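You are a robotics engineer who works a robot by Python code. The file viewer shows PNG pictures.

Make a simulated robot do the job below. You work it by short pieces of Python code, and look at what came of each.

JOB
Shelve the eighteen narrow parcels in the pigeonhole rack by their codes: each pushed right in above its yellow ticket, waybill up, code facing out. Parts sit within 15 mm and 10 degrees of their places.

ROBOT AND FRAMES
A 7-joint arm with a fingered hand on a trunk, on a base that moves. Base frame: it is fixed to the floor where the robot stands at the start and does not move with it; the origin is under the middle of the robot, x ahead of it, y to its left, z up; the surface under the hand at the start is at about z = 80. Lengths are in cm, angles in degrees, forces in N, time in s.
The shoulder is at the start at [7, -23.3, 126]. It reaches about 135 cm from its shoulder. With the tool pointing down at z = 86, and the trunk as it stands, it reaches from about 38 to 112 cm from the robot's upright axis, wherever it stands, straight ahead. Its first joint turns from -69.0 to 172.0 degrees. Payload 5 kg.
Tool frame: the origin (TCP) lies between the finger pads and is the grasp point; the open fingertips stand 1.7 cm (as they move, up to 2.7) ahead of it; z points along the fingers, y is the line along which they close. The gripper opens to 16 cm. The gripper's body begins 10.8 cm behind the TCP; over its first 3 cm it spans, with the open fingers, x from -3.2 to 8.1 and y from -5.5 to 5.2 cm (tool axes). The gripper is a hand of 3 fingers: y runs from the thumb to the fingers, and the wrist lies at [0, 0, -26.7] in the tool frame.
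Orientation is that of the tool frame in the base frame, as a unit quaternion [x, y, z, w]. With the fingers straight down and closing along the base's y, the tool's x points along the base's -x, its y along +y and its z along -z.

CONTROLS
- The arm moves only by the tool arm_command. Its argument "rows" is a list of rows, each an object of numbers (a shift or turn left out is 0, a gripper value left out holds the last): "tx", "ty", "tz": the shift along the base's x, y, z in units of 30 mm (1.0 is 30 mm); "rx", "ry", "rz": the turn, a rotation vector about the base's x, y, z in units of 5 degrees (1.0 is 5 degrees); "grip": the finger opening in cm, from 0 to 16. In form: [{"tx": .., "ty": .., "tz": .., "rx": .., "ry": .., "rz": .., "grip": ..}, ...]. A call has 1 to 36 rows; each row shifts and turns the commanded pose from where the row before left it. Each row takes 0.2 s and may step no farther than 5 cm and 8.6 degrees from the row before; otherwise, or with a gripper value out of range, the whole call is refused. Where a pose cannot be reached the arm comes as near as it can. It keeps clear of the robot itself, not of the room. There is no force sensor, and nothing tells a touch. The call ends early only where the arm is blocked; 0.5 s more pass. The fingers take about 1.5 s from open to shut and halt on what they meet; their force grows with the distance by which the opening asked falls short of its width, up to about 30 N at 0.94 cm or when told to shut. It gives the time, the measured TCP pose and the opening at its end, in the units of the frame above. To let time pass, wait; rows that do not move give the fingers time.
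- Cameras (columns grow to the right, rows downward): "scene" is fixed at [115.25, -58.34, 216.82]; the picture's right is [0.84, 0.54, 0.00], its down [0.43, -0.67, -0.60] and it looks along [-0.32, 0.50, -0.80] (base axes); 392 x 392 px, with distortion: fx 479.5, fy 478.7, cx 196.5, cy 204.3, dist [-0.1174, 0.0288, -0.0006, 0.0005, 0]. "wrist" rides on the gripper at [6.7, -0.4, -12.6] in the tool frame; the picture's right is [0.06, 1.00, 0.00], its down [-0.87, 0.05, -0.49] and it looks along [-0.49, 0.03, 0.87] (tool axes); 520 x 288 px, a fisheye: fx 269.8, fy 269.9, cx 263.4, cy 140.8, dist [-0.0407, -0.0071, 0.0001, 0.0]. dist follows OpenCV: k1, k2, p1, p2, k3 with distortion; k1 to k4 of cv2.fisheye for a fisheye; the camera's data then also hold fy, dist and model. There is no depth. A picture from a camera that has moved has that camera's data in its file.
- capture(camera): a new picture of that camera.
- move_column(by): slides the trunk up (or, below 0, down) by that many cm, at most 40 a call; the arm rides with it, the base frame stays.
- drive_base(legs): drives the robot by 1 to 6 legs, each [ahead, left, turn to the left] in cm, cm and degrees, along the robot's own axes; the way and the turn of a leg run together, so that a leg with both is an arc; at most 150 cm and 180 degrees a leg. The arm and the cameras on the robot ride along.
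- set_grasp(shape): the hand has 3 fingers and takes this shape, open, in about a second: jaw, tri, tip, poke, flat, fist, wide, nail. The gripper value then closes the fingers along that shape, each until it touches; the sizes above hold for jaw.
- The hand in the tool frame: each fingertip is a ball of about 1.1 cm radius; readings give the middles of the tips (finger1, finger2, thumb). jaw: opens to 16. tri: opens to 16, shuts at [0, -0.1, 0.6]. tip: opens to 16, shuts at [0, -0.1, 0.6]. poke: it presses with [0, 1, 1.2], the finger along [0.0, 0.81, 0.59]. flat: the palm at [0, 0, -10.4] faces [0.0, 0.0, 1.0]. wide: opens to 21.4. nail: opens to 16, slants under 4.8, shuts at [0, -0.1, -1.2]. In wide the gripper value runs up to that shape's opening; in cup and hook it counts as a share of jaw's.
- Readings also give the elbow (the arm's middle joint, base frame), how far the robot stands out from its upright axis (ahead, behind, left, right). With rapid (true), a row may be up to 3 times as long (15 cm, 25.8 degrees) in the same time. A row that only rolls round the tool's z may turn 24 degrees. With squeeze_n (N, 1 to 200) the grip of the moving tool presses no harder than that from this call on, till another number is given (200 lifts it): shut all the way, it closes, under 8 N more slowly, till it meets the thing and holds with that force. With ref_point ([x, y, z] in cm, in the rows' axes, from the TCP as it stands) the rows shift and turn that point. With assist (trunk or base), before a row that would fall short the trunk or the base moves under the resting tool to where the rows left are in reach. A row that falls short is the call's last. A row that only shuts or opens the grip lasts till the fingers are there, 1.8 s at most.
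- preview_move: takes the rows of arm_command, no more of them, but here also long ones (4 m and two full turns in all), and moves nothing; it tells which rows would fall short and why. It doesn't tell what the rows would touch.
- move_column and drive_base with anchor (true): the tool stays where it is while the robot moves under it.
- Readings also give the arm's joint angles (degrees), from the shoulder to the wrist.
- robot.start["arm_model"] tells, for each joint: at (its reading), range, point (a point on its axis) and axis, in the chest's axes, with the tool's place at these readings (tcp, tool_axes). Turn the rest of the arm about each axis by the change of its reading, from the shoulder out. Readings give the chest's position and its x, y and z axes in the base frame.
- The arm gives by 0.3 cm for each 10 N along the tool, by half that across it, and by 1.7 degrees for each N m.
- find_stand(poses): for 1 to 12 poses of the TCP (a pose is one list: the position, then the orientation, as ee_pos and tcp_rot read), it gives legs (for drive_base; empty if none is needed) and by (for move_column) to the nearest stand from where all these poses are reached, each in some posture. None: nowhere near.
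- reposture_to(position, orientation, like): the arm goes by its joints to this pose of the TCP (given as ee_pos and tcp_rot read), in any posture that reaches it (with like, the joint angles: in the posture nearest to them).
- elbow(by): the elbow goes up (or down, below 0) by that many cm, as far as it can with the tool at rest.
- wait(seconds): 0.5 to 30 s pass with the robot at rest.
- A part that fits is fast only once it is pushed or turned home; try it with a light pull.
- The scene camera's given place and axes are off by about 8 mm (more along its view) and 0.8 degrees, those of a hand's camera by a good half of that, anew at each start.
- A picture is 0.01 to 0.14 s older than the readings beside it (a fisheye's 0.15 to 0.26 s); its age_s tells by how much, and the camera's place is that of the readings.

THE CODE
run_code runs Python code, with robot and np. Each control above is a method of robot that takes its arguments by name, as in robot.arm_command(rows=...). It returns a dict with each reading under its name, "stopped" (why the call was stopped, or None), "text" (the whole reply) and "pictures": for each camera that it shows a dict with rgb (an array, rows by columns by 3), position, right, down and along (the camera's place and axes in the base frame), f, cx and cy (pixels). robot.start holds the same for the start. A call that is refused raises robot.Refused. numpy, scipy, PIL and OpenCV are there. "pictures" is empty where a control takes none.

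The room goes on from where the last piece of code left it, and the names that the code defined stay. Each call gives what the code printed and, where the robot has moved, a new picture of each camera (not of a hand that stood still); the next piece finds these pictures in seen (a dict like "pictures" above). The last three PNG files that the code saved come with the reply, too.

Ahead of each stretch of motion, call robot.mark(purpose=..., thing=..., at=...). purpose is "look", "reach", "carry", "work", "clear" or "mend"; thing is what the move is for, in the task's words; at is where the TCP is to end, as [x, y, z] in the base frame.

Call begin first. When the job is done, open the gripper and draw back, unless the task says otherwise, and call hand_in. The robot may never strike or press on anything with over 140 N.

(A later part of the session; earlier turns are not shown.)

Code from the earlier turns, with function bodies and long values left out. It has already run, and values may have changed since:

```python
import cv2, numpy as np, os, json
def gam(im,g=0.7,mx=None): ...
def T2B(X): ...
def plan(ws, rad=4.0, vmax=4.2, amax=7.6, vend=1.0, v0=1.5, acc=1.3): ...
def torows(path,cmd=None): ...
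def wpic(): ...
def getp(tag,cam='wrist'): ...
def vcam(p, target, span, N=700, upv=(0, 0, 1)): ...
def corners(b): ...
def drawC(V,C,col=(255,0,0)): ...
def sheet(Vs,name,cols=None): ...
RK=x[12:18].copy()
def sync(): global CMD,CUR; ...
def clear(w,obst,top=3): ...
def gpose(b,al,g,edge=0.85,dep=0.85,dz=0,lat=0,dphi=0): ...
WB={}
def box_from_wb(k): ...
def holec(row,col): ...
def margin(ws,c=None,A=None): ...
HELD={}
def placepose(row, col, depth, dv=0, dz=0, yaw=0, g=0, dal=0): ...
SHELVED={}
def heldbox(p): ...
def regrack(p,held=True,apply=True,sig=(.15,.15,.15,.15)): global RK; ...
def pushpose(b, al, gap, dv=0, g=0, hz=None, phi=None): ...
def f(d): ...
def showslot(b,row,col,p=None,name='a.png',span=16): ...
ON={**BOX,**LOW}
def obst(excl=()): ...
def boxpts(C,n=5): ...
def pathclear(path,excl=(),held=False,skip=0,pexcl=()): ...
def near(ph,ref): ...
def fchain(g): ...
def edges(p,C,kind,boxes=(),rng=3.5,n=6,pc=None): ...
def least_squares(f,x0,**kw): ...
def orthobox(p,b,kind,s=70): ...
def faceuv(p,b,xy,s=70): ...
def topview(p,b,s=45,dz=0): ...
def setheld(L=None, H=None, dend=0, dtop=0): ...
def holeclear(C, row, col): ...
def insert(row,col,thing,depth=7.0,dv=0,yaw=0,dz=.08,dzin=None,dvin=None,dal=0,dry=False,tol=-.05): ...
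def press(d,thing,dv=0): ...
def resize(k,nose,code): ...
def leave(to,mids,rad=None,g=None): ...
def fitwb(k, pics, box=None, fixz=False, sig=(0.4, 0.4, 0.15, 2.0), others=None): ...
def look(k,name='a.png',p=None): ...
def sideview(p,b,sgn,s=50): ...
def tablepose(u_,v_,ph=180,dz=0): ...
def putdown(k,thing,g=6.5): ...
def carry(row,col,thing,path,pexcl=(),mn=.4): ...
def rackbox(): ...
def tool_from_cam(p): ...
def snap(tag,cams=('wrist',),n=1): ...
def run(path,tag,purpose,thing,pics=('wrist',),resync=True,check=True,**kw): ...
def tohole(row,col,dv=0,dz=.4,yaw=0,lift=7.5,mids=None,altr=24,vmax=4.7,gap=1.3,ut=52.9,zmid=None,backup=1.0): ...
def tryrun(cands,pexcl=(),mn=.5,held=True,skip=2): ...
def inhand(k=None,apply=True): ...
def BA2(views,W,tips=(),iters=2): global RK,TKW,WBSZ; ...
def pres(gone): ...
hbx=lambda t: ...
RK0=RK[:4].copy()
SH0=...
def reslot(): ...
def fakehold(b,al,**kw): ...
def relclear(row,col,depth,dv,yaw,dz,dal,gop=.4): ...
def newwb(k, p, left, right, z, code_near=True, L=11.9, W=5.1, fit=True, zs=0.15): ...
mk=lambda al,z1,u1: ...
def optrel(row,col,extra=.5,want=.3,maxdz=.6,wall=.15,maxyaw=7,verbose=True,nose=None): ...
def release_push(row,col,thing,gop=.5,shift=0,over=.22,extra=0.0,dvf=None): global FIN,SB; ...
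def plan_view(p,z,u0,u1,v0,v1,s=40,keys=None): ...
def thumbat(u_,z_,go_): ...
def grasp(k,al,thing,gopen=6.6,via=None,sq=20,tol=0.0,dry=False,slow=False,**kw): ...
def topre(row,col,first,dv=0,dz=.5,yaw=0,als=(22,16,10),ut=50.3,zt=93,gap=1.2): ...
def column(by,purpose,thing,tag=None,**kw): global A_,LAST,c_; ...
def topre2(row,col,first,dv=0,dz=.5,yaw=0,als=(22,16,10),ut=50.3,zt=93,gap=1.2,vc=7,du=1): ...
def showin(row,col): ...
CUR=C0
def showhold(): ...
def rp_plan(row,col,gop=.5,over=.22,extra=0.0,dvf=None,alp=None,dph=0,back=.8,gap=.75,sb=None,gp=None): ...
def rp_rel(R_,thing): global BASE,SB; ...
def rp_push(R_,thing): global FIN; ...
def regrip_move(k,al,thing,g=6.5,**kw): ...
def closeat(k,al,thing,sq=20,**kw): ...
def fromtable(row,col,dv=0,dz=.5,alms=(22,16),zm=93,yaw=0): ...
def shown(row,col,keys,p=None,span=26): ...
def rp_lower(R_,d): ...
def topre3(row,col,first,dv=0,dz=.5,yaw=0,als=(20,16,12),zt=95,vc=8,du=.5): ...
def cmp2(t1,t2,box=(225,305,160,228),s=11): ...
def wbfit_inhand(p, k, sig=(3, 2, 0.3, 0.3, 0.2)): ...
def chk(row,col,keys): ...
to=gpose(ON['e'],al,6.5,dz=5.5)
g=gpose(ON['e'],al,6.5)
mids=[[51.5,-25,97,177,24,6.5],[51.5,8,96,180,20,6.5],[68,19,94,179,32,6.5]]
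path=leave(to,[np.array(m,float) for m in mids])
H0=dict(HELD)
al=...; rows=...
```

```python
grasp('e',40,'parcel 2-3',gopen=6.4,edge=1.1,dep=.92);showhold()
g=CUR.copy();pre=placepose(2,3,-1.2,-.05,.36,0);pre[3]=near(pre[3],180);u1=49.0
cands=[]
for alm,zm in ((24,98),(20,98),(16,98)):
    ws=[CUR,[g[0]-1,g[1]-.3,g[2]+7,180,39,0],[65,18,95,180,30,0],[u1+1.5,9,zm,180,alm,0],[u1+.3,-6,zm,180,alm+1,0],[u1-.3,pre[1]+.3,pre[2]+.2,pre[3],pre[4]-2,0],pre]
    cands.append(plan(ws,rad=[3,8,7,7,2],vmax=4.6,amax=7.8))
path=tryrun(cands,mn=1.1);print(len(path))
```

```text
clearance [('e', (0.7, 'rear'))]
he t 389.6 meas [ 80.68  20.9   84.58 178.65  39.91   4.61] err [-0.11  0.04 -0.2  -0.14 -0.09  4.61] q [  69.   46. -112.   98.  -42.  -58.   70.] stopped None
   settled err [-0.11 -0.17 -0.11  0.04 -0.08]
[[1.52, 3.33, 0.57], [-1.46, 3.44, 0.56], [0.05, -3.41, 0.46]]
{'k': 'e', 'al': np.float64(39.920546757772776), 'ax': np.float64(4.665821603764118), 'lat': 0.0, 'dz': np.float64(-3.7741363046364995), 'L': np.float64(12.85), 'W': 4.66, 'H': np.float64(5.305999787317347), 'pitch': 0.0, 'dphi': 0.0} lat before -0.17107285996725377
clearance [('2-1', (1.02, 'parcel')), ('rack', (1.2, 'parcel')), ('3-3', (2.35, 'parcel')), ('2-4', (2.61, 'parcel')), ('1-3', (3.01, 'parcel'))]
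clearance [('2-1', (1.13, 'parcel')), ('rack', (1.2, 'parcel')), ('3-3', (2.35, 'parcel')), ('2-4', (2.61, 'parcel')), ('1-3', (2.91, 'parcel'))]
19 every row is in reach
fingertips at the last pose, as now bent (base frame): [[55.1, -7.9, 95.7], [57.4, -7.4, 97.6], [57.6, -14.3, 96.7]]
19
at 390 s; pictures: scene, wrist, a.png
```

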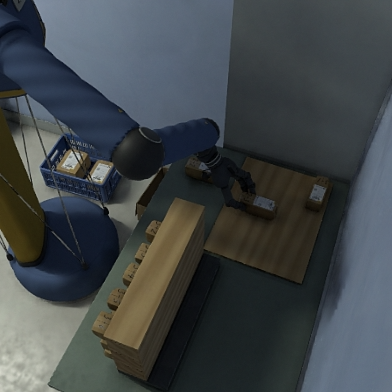

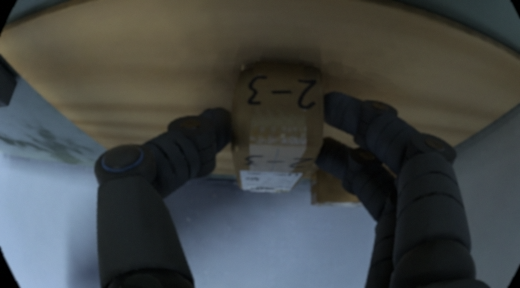

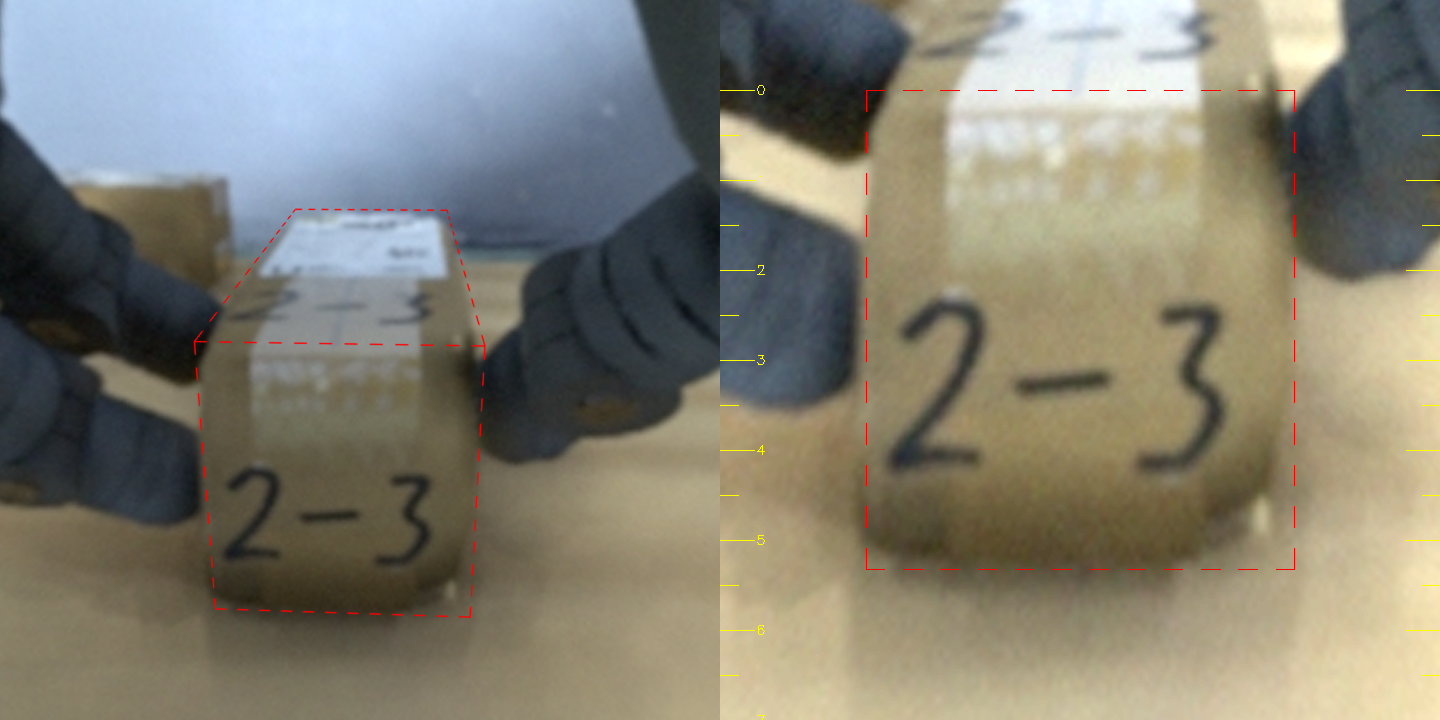

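```python
carry(2,3,'parcel 2-3',path);H1=dict(HELD);inhand();HELD['W']=4.9;rackbox();reslot();chk(2,3,('2-4','3-2'));print(HELD)
sheet([cv2.resize(gam(getp(t)['rgb'][140:208,228:313][::-1,::-1]),None,fx=10,fy=10,interpolation=cv2.INTER_CUBIC) for t in ('he','pie')],'c.png')
```

```text
19 rows
clearance [('2-1', (1.13, 'parcel')), ('rack', (1.2, 'parcel')), ('3-3', (2.35, 'parcel')), ('2-4', (2.61, 'parcel')), ('1-3', (2.91, 'parcel'))]
pie t 394.8 meas [ 53.13 -22.42  96.94 180.15  39.74   4.57] err [-0.    0.06 -0.14 -0.18 -0.18  4.57] q [  51.  101. -125.  134.   31.  -48.   -2.] stopped None
   settled err [ 0.07  0.   -0.06 -0.03 -0.05]
[[1.52, 3.33, 0.57], [-1.46, 3.44, 0.56], [0.05, -3.41, 0.46]]
rack shift [-0.   -0.05  0.02 -0.    0.27] sd [0.07 0.03 0.03 0.14] n 3 med 0.2 -> [ 65.44 -26.06  83.95   0.33]
at grip: waybill along/lat/z/yaw [-0.03  0.11 -0.07 -0.19] size [7.11 4.13] edges [5 7 7 8]
since grip: nose-down, yaw, dx,dy,dz [ 1.91  0.14 -0.03  0.   -0.07] edges [8 8 8 8]
in hand: yaw -0.09 lat at TCP 0.08 waybill centre [6.68 0.07 1.17] model top 1.53 model centre 6.64
{'k': 'e', 'al': np.float64(39.920546757772776), 'ax': np.float64(4.661480683245563), 'lat': np.float64(-0.07380431165801918), 'dz': np.float64(-3.9181251977317015), 'L': np.float64(12.85), 'W': 4.9, 'H': np.float64(5.305999787317347), 'pitch': np.float64(1.90630744425343), 'dphi': np.float64(-0.0909502236741034)}
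at 395 s; pictures: scene, wrist, a.png, b.png, c.png
```

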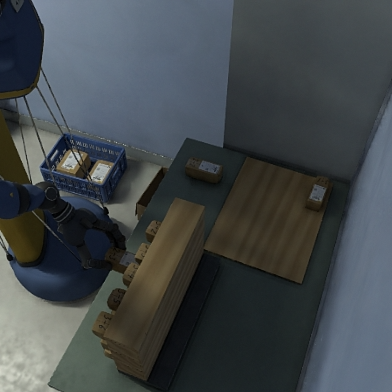

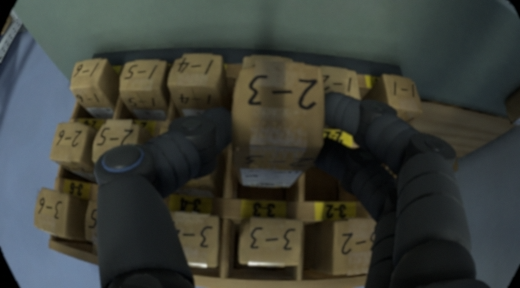

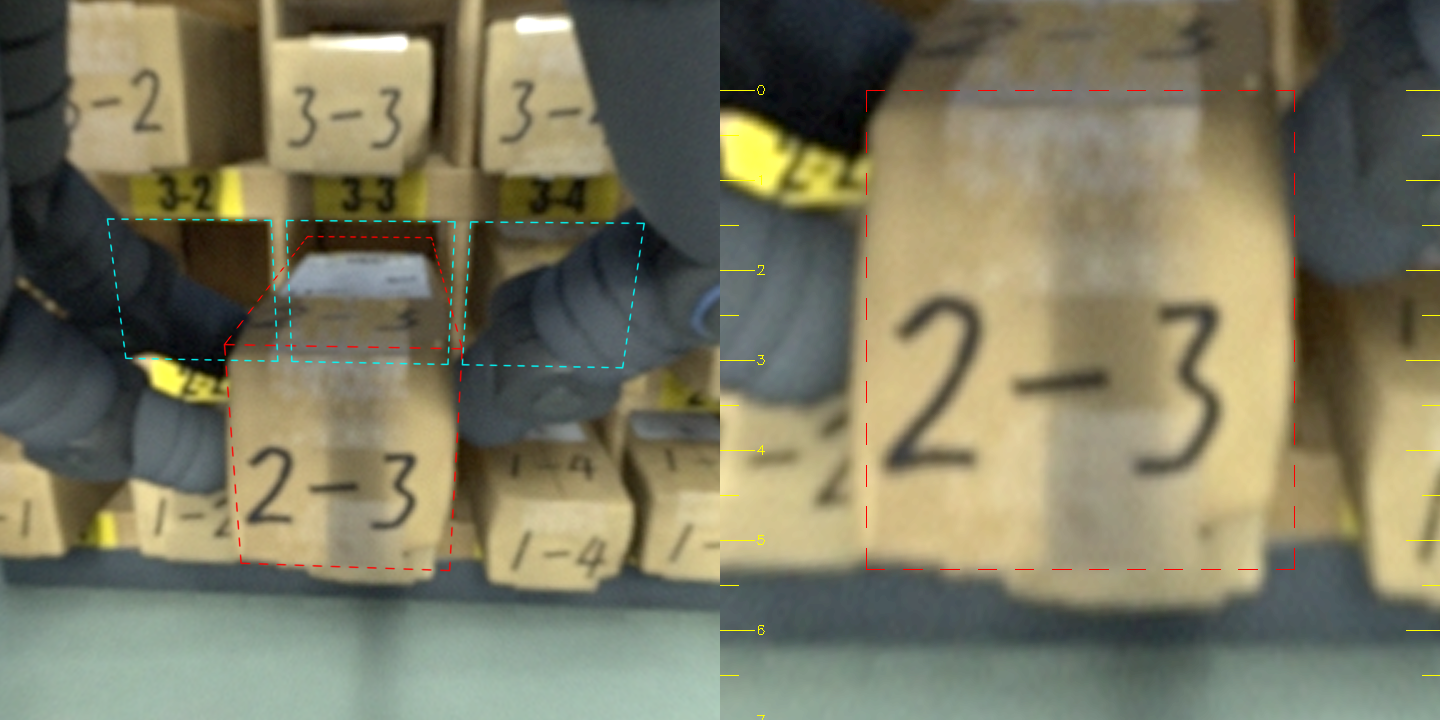

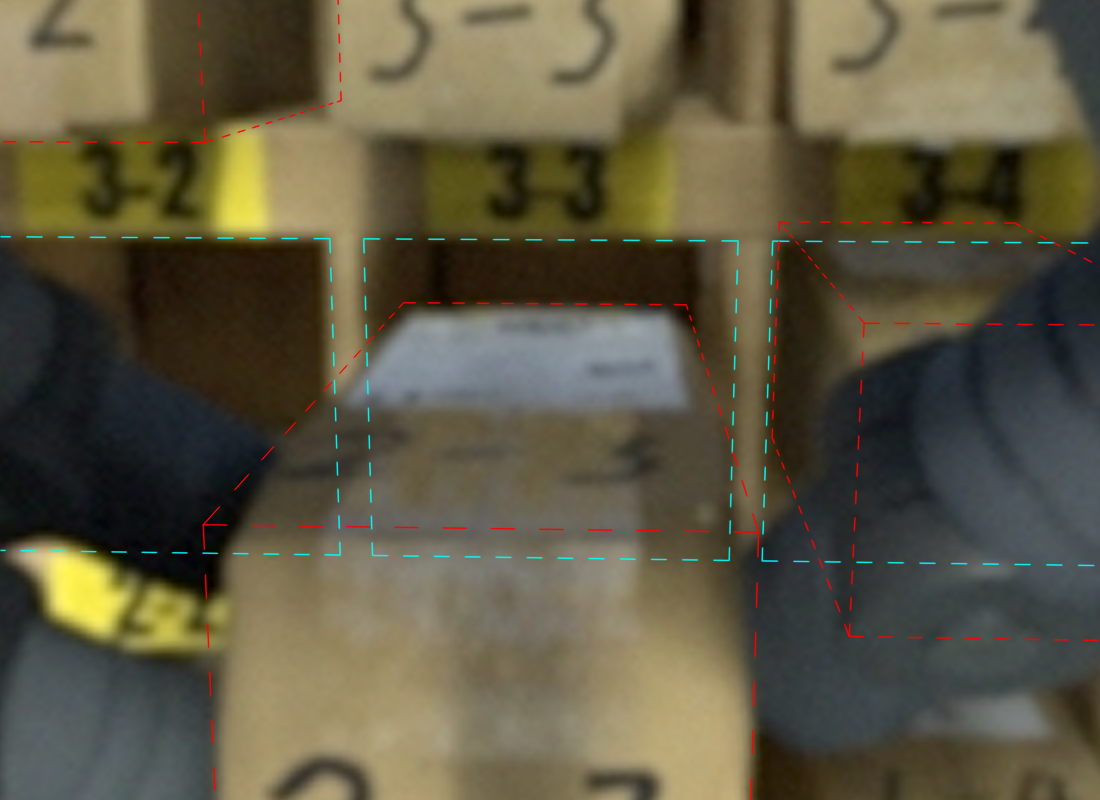

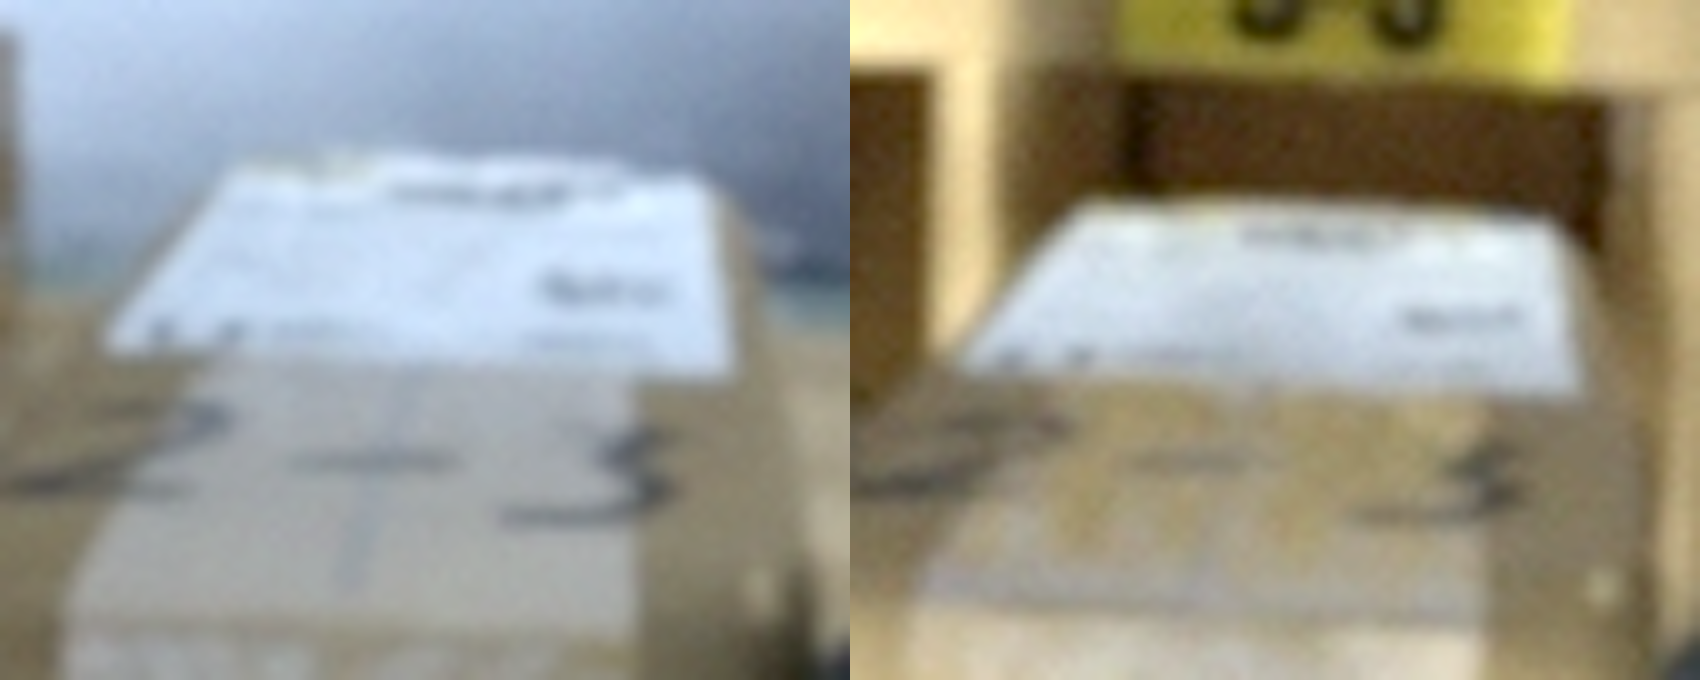

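```python
HELD.update(pitch=2.3,dz=-3.92,H=5.27);RK[2]+=.03;rackbox();reslot()
o=optrel(2,3,extra=.55,nose=-.55,wall=.25,want=.35,maxdz=.3);o['dz']=max(o['dz'],.15)
insert(2,3,'parcel 2-3',dzin=.37,**o);showin(2,3)
for dph in (0,-5): R_=rp_plan(2,3,dph=dph,dvf=-.6)
```

```text
2-3 depth 6.97 dv,yaw,dz,dal [ 0.04 -2.57  0.05  0.5 ] nose -0.34 clear {'3-2': 0.34, '2-4': 0.35} gaps [0.86 0.63 0.05 0.64]
hole gaps L,R,floor,ceil [0.86 0.63 0.15 0.37]
clearance [('3-2', (0.28, 'front')), ('2-4', (0.5, 'thumb')), ('rack', (1.4, 'front')), ('3-3', (1.53, 'front')), ('1-3', (2.84, 'parcel'))]
open [(0.28, '3-2', 'front'), (0.33, '2-4', 'thumb'), (1.39, 'rack', 'front'), (1.61, '3-3', 'front')]
ine t 397.2 meas [ 61.24 -22.19  97.1  178.15  42.47   4.57] err [-0.04  0.09  0.07  0.29 -0.25  4.57] q [  52.   99. -116.  129.   20.  -50.    9.] stopped None
   settled err [ 0.05  0.06 -0.01  0.16 -0.22]
depth 6.99 yaw -2.4 final dv -0.6 back (0.11, 'own', 'front') push (1.92, '2-4', 'thumb') 7 5
depth 6.99 yaw -2.4 final dv -0.6 back (0.11, 'own', 'front') push (2.56, '2-4', 'thumb') 7 5
at 397 s; pictures: scene, wrist, a.png
```

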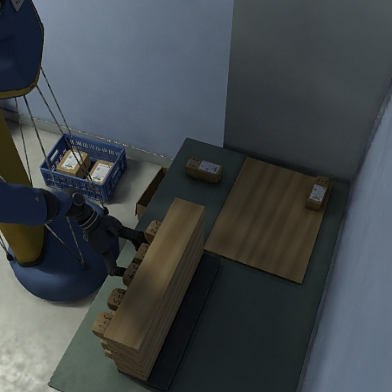

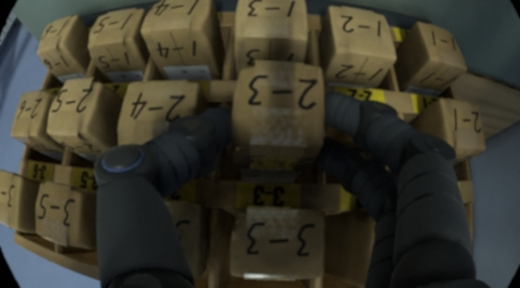

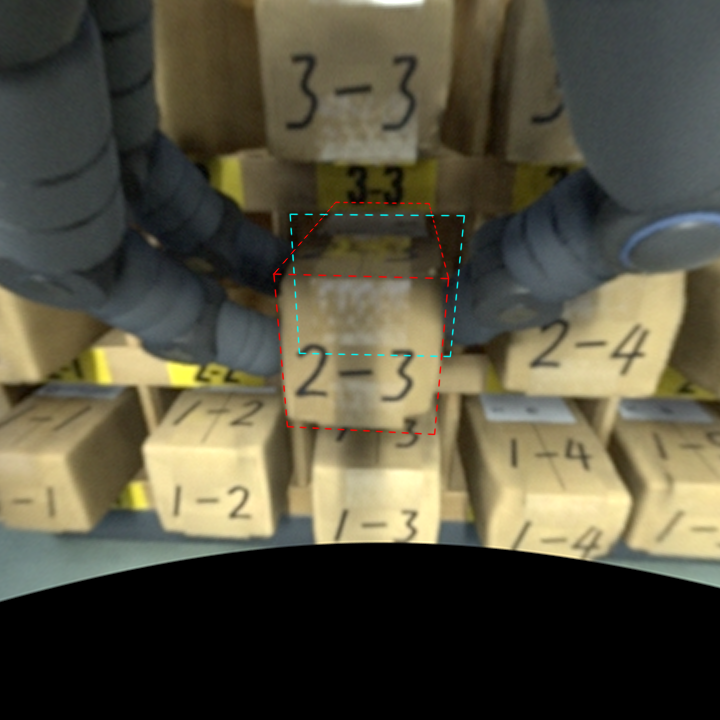

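```python
R_=rp_plan(2,3,dvf=-.6,gop=.55,extra=-.1);rp_rel(R_,'parcel 2-3');rp_push(R_,'parcel 2-3')
```

```text
depth 6.99 yaw -2.4 final dv -0.6 back (0.13, 'own', 'front') push (1.92, '2-4', 'thumb') 7 5
rele t 400.0 meas [ 56.19 -25.86  95.1  180.1   42.72   5.39] err [-0.04  0.07  0.05 -0.23  0.   -0.06] q [  46.   99. -122.  128.   36.  -43.   -0.] stopped None
   settled err [-0.16  0.02  0.13 -0.21  0.02]
pue t 401.4 meas [ 58.19 -26.84  95.12 180.78  42.6    5.44] err [-0.41  0.01  0.07  0.45 -0.12 -0.01] q [  47.  101. -120.  126.   29.  -42.    3.] stopped None
   settled err [-0.45 -0.06  0.16  0.34 -0.22]
give [-0.3  -0.07  0.02  0.55 -0.24] [[1.5, 3.7, 0.56], [-1.52, 3.88, 0.59], [-0.05, -3.93, 0.48]]
at 401 s; pictures: scene, wrist, a.png
```

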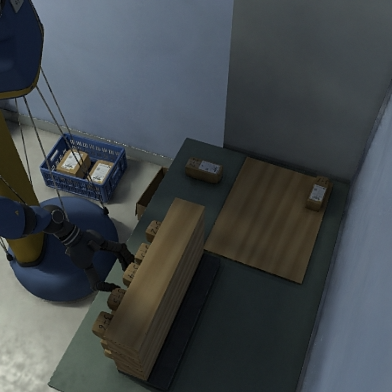

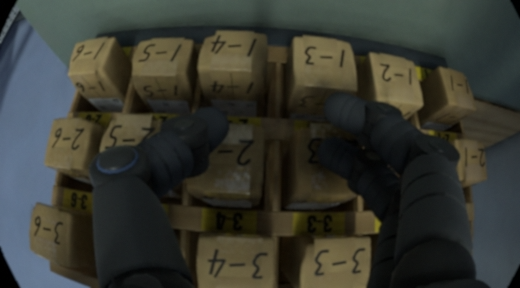

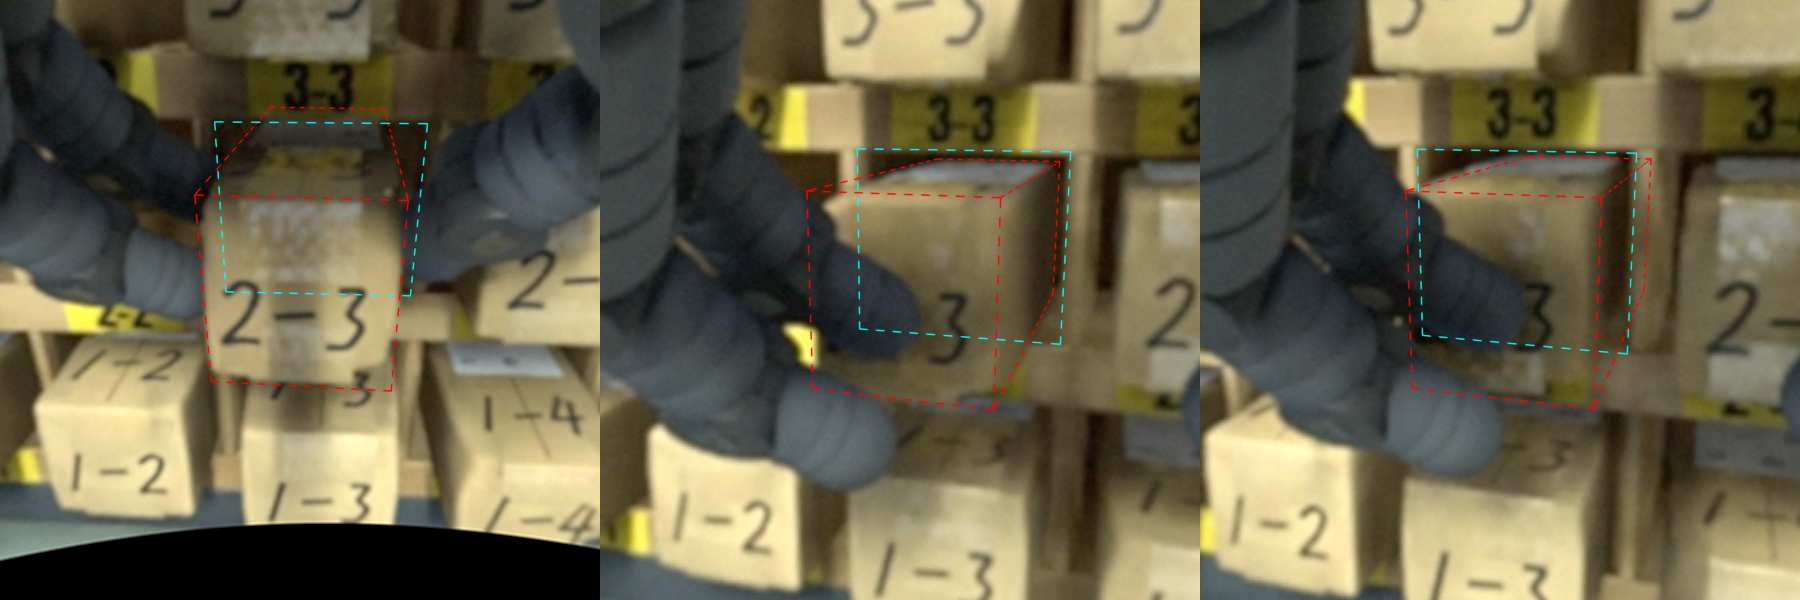

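```python
s=list(SH0['2-3']);s[5]=-.5;SH0['2-3']=tuple(s)
RK[:4]=RK0;rackbox();reslot();sync()
ON['b'][5]=80.1;ON['b'][6]=85.28;print(ON['b'])
H0=dict(HELD)
for al in (26,32,38,44):
    fakehold(ON['b'],al,edge=.8,dep=.85);print(al,end=' ');optrel(2,2,extra=.55,wall=.22,want=.35,maxdz=.45)
HELD.clear();HELD.update(H0)
```

```text
[ 62.21  29.68 179.93  12.85   5.48  80.1   85.28]
26 2-2 depth 6.97 dv,yaw,dz,dal [ 0.21 -3.82  0.44 -3.68] nose -0.35 clear {'2-1': 0.06, '3-3': 0.68, '2-3': 0.11, 'rack': 0.73} gaps [ 0.41  0.34 -0.    0.39]
32 2-2 depth 6.97 dv,yaw,dz,dal [ 0.19 -4.81  0.44 -2.75] nose -0.51 clear {'2-1': 0.02, '2-3': 0.14, 'rack': 0.88} gaps [0.42 0.21 0.11 0.39]
38 2-2 depth 6.97 dv,yaw,dz,dal [ 0.18 -4.74  0.44 -3.02] nose -0.52 clear {'2-1': 0.04, '2-3': 0.17} gaps [0.44 0.2  0.08 0.39]
44 2-2 depth 6.97 dv,yaw,dz,dal [ 0.12 -4.25  0.45 -3.14] nose -0.5 clear {'2-1': 0.1, '2-3': 0.2} gaps [0.5  0.2  0.07 0.38]
at 401 s; pictures: none, as the robot has not moved
```

```python
H0=dict(HELD)
for al in (30,38,44):
  for dep in (.85,.65):
    for ex in (.35,0):
        fakehold(ON['b'],al,edge=.75,dep=dep);print(al,dep,end=' ');optrel(2,2,extra=ex,wall=.22,want=.35,maxdz=.45)
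HELD.clear();HELD.update(H0)
p=getp('ine');V=vcam(p,T2B(holec(2,1)+[-3,0,2]),20,700);drawC(V,corners(SHELVED['2-1']));p=getp('piB');V2=vcam(p,T2B(holec(2,1)+[-3,0,2]),20,700);drawC(V2,corners(SHELVED['2-1']));sheet([V['rgb'],V2['rgb']],'a.png')
```

```text
30 0.85 2-2 depth 6.77 dv,yaw,dz,dal [ 0.17 -4.75  0.45 -3.68] nose -0.52 clear {'2-1': 0.07, '2-3': 0.19} gaps [0.44 0.2  0.01 0.37]
30 0.85 2-2 depth 6.42 dv,yaw,dz,dal [ 0.09 -4.31  0.44 -3.75] nose -0.54 clear {'2-1': 0.13, '2-3': 0.23} gaps [0.51 0.2  0.02 0.37]
30 0.65 2-2 depth 6.77 dv,yaw,dz,dal [ 0.18 -4.72  0.44 -3.42] nose -0.51 clear {'2-1': 0.19, '2-3': 0.25} gaps [0.42 0.22 0.04 0.38]
30 0.65 2-2 depth 6.42 dv,yaw,dz,dal [ 0.11 -4.39  0.44 -3.72] nose -0.53 clear {'2-1': 0.26, '2-3': 0.3} gaps [0.49 0.21 0.03 0.37]
38 0.85 2-2 depth 6.77 dv,yaw,dz,dal [ 0.12 -4.38  0.44 -3.54] nose -0.52 clear {'2-1': 0.1, '2-3': 0.22} gaps [0.48 0.2  0.02 0.38]
38 0.85 2-2 depth 6.42 dv,yaw,dz,dal [-0.09 -2.87  0.44 -0.1 ] nose -0.51 clear {'2-1': 0.2, '2-3': 0.25} gaps [0.71 0.2  0.43 0.4 ]
38 0.65 2-2 depth 6.77 dv,yaw,dz,dal [ 0.16 -4.6   0.44 -3.56] nose -0.52 clear {'2-1': 0.22, '2-3': 0.27} gaps [0.45 0.21 0.02 0.37]
38 0.65 2-2 depth 6.42 dv,yaw,dz,dal [ 0.03 -3.69  0.45 -2.45] nose -0.51 clear {'2-1': 0.29, '2-3': 0.31} gaps [0.58 0.21 0.17 0.39]
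44 0.85 2-2 depth 6.77 dv,yaw,dz,dal [ 0.03 -3.65  0.44 -2.57] nose -0.5 clear {'2-1': 0.15, '2-3': 0.23} gaps [0.57 0.2  0.14 0.4 ]
44 0.85 2-2 depth 6.42 dv,yaw,dz,dal [-0.06 -2.94  0.45 -2.07] nose -0.49 clear {'2-1': 0.24, '2-3': 0.29} gaps [0.68 0.21 0.22 0.39]
44 0.65 2-2 depth 6.77 dv,yaw,dz,dal [ 0.11 -4.14  0.44 -3.46] nose -0.5 clear {'2-1': 0.26, '2-3': 0.3} gaps [0.5  0.21 0.03 0.38]
44 0.65 2-2 depth 6.42 dv,yaw,dz,dal [-0.07 -2.89  0.45 -0.81] nose -0.49 clear {'2-1': 0.32, '2-3': 0.33} gaps [0.68 0.22 0.36 0.39]
at 401 s; pictures: a.png
```

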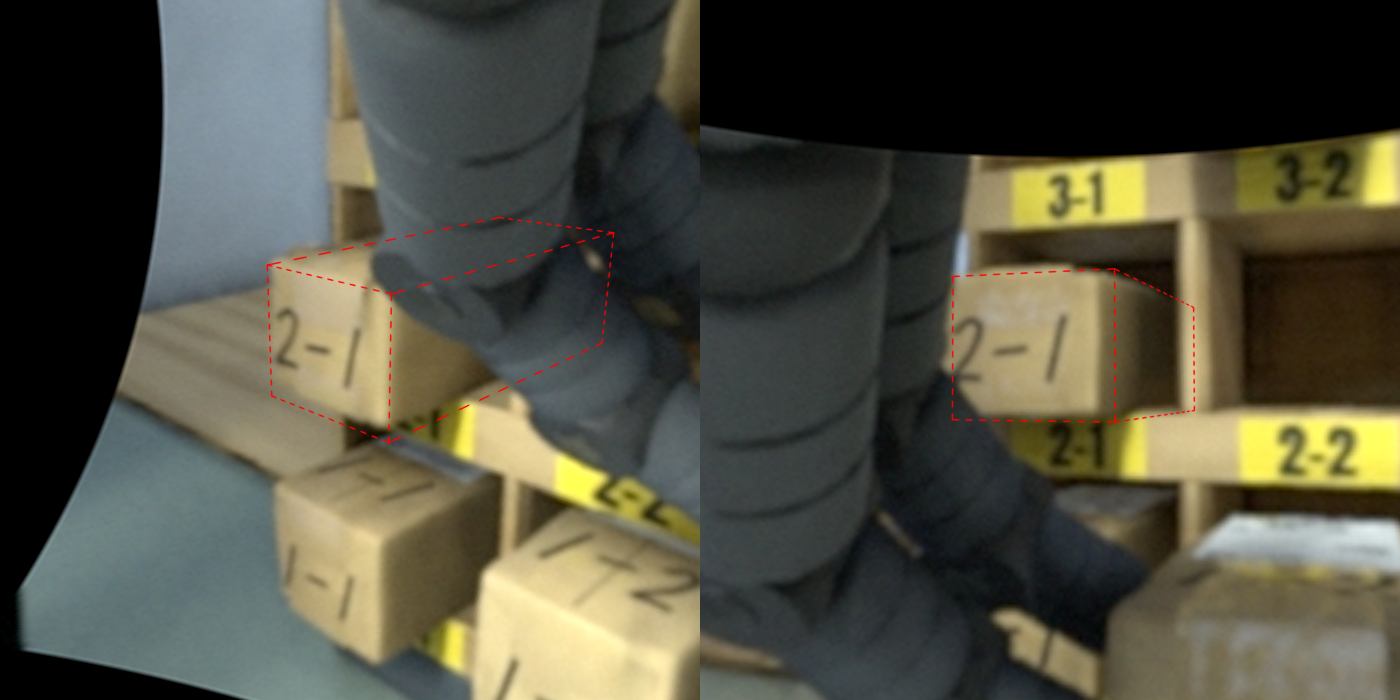

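```python
s=list(SH0['2-1']);s[5]=.58;SH0['2-1']=tuple(s);s=list(SH0['3-2']);s[5]=.85;SH0['3-2']=tuple(s);reslot()
al=36
to=gpose(ON['b'],al,6.9,dep=.72,edge=.8,dz=5.5);g=gpose(ON['b'],al,6.9,dep=.72,edge=.8)
mids=[[52,-20,95,180,32,6.9],[51.5,6,94,180,22,6.9]]
path=leave(to,[np.array(m,float) for m in mids]);print(len(path),pathclear(path[1:]))
rows,_=torows(np.vstack([path,(to+g)/2,g]));t=robot.preview_move(rows=rows)['text'];print(t[:300])
if 'every row' in t:
    run(path,'preb2','reach','parcel 2-2');fitwb('b',[wpic()],sig=(.4,.4,.15,2));print(ON['b']);look('b')
```

```text
clearance [('2-3', (2.07, 'front')), ('b', (2.23, 'rear')), ('2-4', (4.17, 'thumb')), ('2-1', (7.03, 'front')), ('1-3', (8.19, 'thumb'))]
16 2.07
every row is in reach
fingertips at the last pose, as now bent (base frame): [[49.0, 44.5, 82.7], [51.3, 45.2, 84.5], [51.6, 37.3, 83.7]]
preb2 t 405.2 meas [ 57.93  29.74  89.55 179.53  36.06   6.87] err [ 0.49  0.05 -0.11 -0.4   0.06 -0.03] q [  82.   21. -131.  115.  -80.  -53.  136.] stopped None
   settled err [ 0.39  0.02 -0.13 -0.42  0.08]
waybill b shift [-0.09 -0.05 -0.06  0.12] sd [0.09 0.01 0.05 0.45] n 36 med 0.21
[ 62.12  29.63 180.05  12.85   5.48  80.1   85.27]
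at 405 s; pictures: scene, wrist, a.png
```

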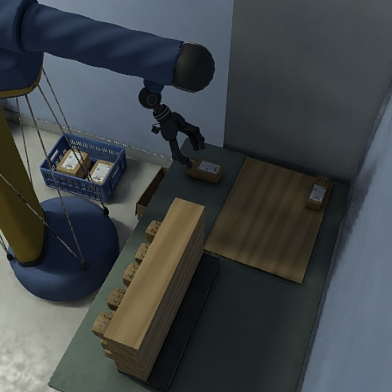

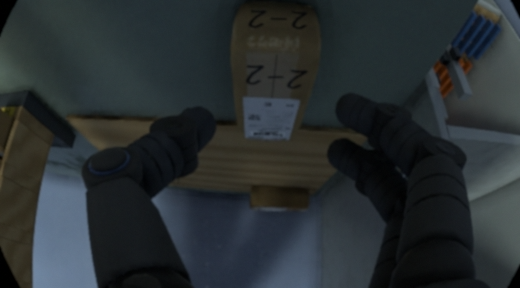

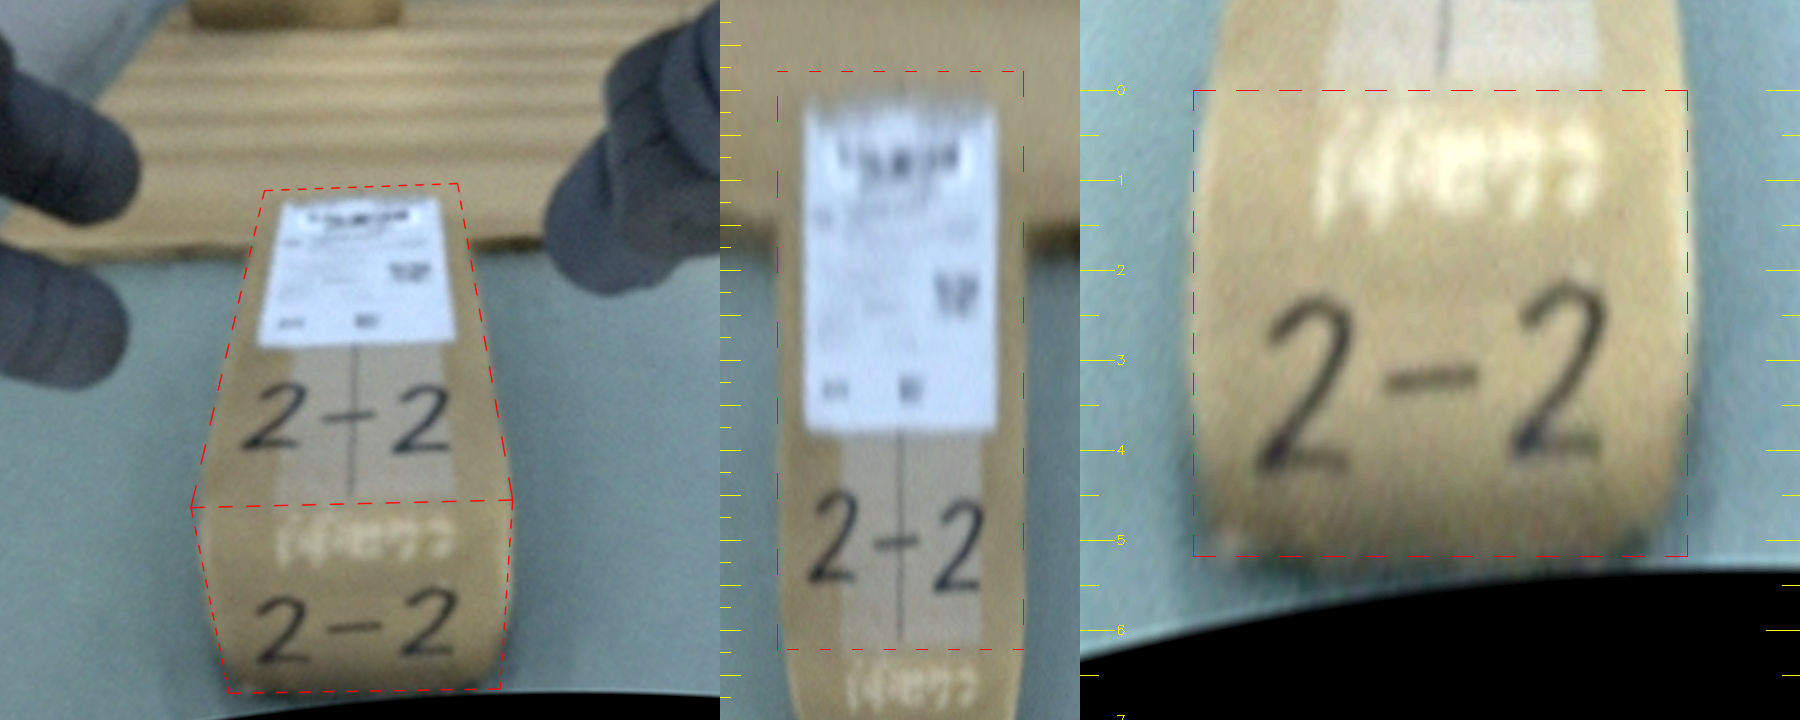

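```python
ON['b'][5]=79.99
grasp('b',36,'parcel 2-2',gopen=6.9,edge=1.02,dep=.72);showhold()
g=CUR.copy();pre=placepose(2,2,-1.2,0,.36,0);pre[3]=near(pre[3],180);u1=48.8
cands=[]
for alm,zm in ((22,97),(18,97),(14,97)):
    ws=[CUR,[g[0]-.7,g[1]-1.2,g[2]+5.5,180,g[4]-1.5,0],[u1+.7,9,zm,180,alm,0],[u1,-3,zm+.5,180,alm+1,0],[u1+.2,pre[1]+.3,pre[2]+.2,pre[3],pre[4]-2,0],pre]
    cands.append(plan(ws,rad=[3,7,7,2],vmax=4.5,amax=7.6))
path=tryrun(cands,mn=1.1,skip=1);print(len(path))
```

```text
clearance [('b', (0.71, 'rear'))]
hb t 407.9 meas [ 57.59  29.75  84.31 180.    35.84   5.21] err [ 0.02  0.13  0.15 -0.05 -0.16  5.21] q [  78.   20. -132.  110.  -74.  -56.  130.] stopped None
   settled err [ 0.19  0.05  0.12  0.02 -0.07]
[[1.55, 3.68, 0.65], [-1.48, 3.57, 0.54], [-0.01, -3.67, 0.44]]
{'k': 'b', 'al': np.float64(35.92767253134491), 'ax': np.float64(4.353431088745347), 'lat': 0.0, 'dz': np.float64(-4.289678933623435), 'L': np.float64(12.85), 'W': 5.26, 'H': np.float64(5.283069569869468), 'pitch': 0.0, 'dphi': 0.0} lat before 0.05163485527761578
clearance [('rack', (1.2, 'parcel')), ('2-1', (1.68, 'parcel')), ('table', (1.8, 'parcel')), ('3-2', (2.38, 'parcel')), ('2-3', (2.68, 'parcel'))]
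15 every row is in reach
fingertips at the last pose, as now bent (base frame): [[53.6, -0.5, 96.1], [56.0, 0.0, 97.9], [56.2, -7.4, 97.2]]
15
at 408 s; pictures: scene, wrist, a.png
```

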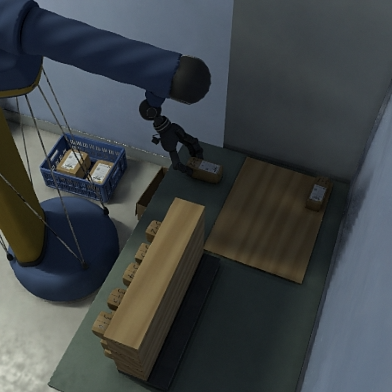

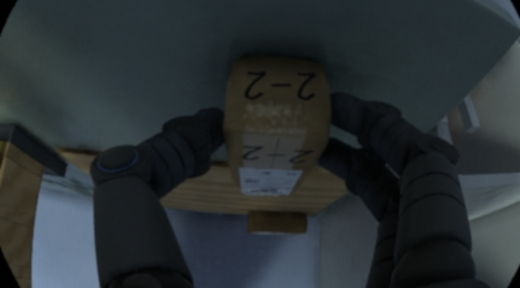

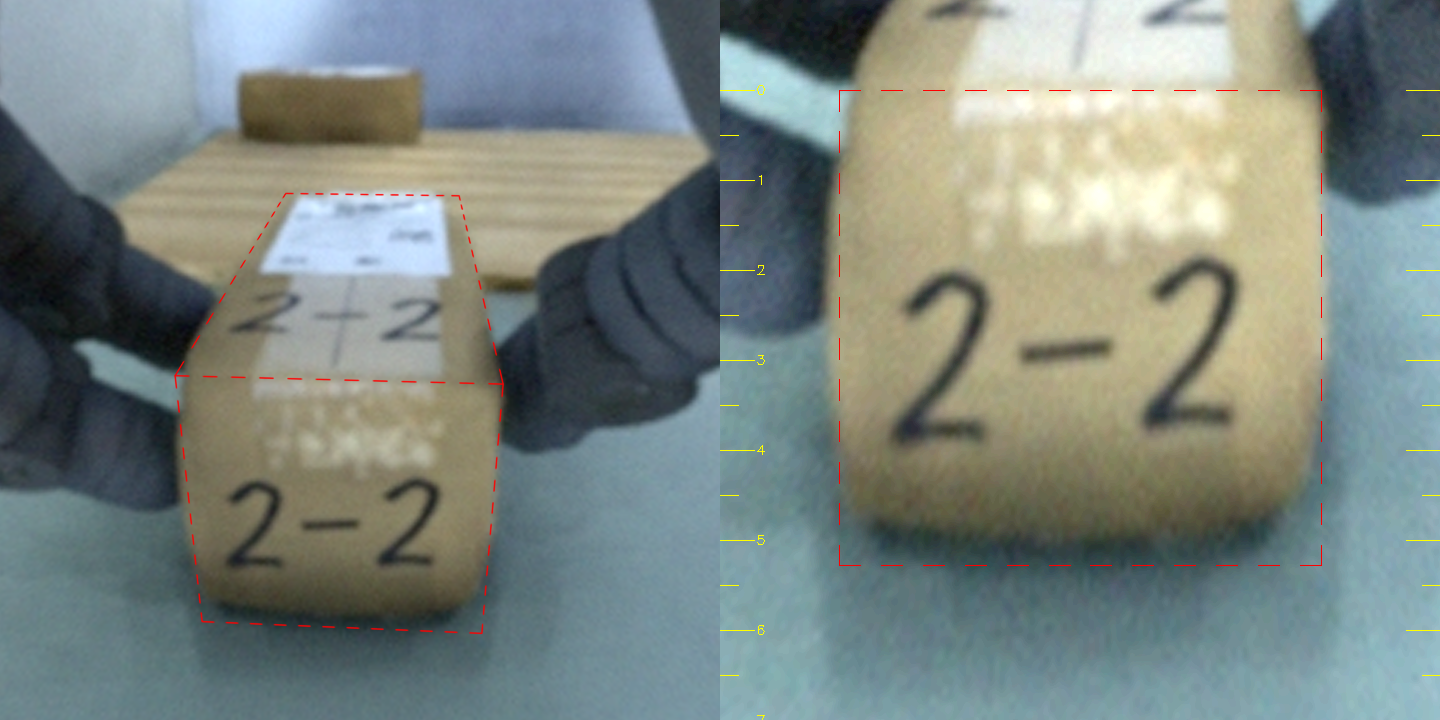

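```python
carry(2,2,'parcel 2-2',path);H1=dict(HELD);inhand();HELD['W']=5.48;rackbox();reslot();chk(2,2,('2-3','2-1','3-2'));print(HELD)
sheet([cv2.resize(gam(getp(t)['rgb'][132:200,228:313][::-1,::-1]),None,fx=10,fy=10,interpolation=cv2.INTER_CUBIC) for t in ('hb','pib')],'c.png')
```

```text
15 rows
clearance [('rack', (1.2, 'parcel')), ('2-1', (1.68, 'parcel')), ('3-2', (2.38, 'parcel')), ('2-3', (2.68, 'parcel')), ('table', (2.84, 'parcel'))]
pib t 412.1 meas [ 53.24 -15.24  97.53 180.15  35.85   5.2 ] err [-0.16 -0.12 -0.07 -0.19 -0.08  5.2 ] q [  66.   97. -130.  137.   13.  -57.   10.] stopped None
   settled err [-0.05  0.05 -0.08 -0.13 -0.08]
[[1.55, 3.68, 0.65], [-1.48, 3.57, 0.54], [-0.01, -3.67, 0.44]]
rack shift [ 0.02  0.08  0.12 -0.06  0.31] sd [0.05 0.02 0.02 0.13] n 5 med 0.36 -> [ 65.46 -25.94  84.05   0.28]
at grip: waybill along/lat/z/yaw [-0.1  -0.07  0.18 -0.19] size [7.24 4.14] edges [8 8 8 8]
since grip: nose-down, yaw, dx,dy,dz [ 1.41 -0.22 -0.02  0.02 -0.07] edges [8 8 8 8]
in hand: yaw -0.43 lat at TCP 0.07 waybill centre [6.44 0.02 0.94] model top 0.99 model centre 6.33
{'k': 'b', 'al': np.float64(35.92767253134491), 'ax': np.float64(4.438298207506481), 'lat': np.float64(-0.03551319099481541), 'dz': np.float64(-4.184032060116631), 'L': np.float64(12.85), 'W': 5.48, 'H': np.float64(5.283069569869468), 'pitch': np.float64(1.4135606015148237), 'dphi': np.float64(-0.42717260245220057)}
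at 412 s; pictures: scene, wrist, a.png, b.png, c.png
```

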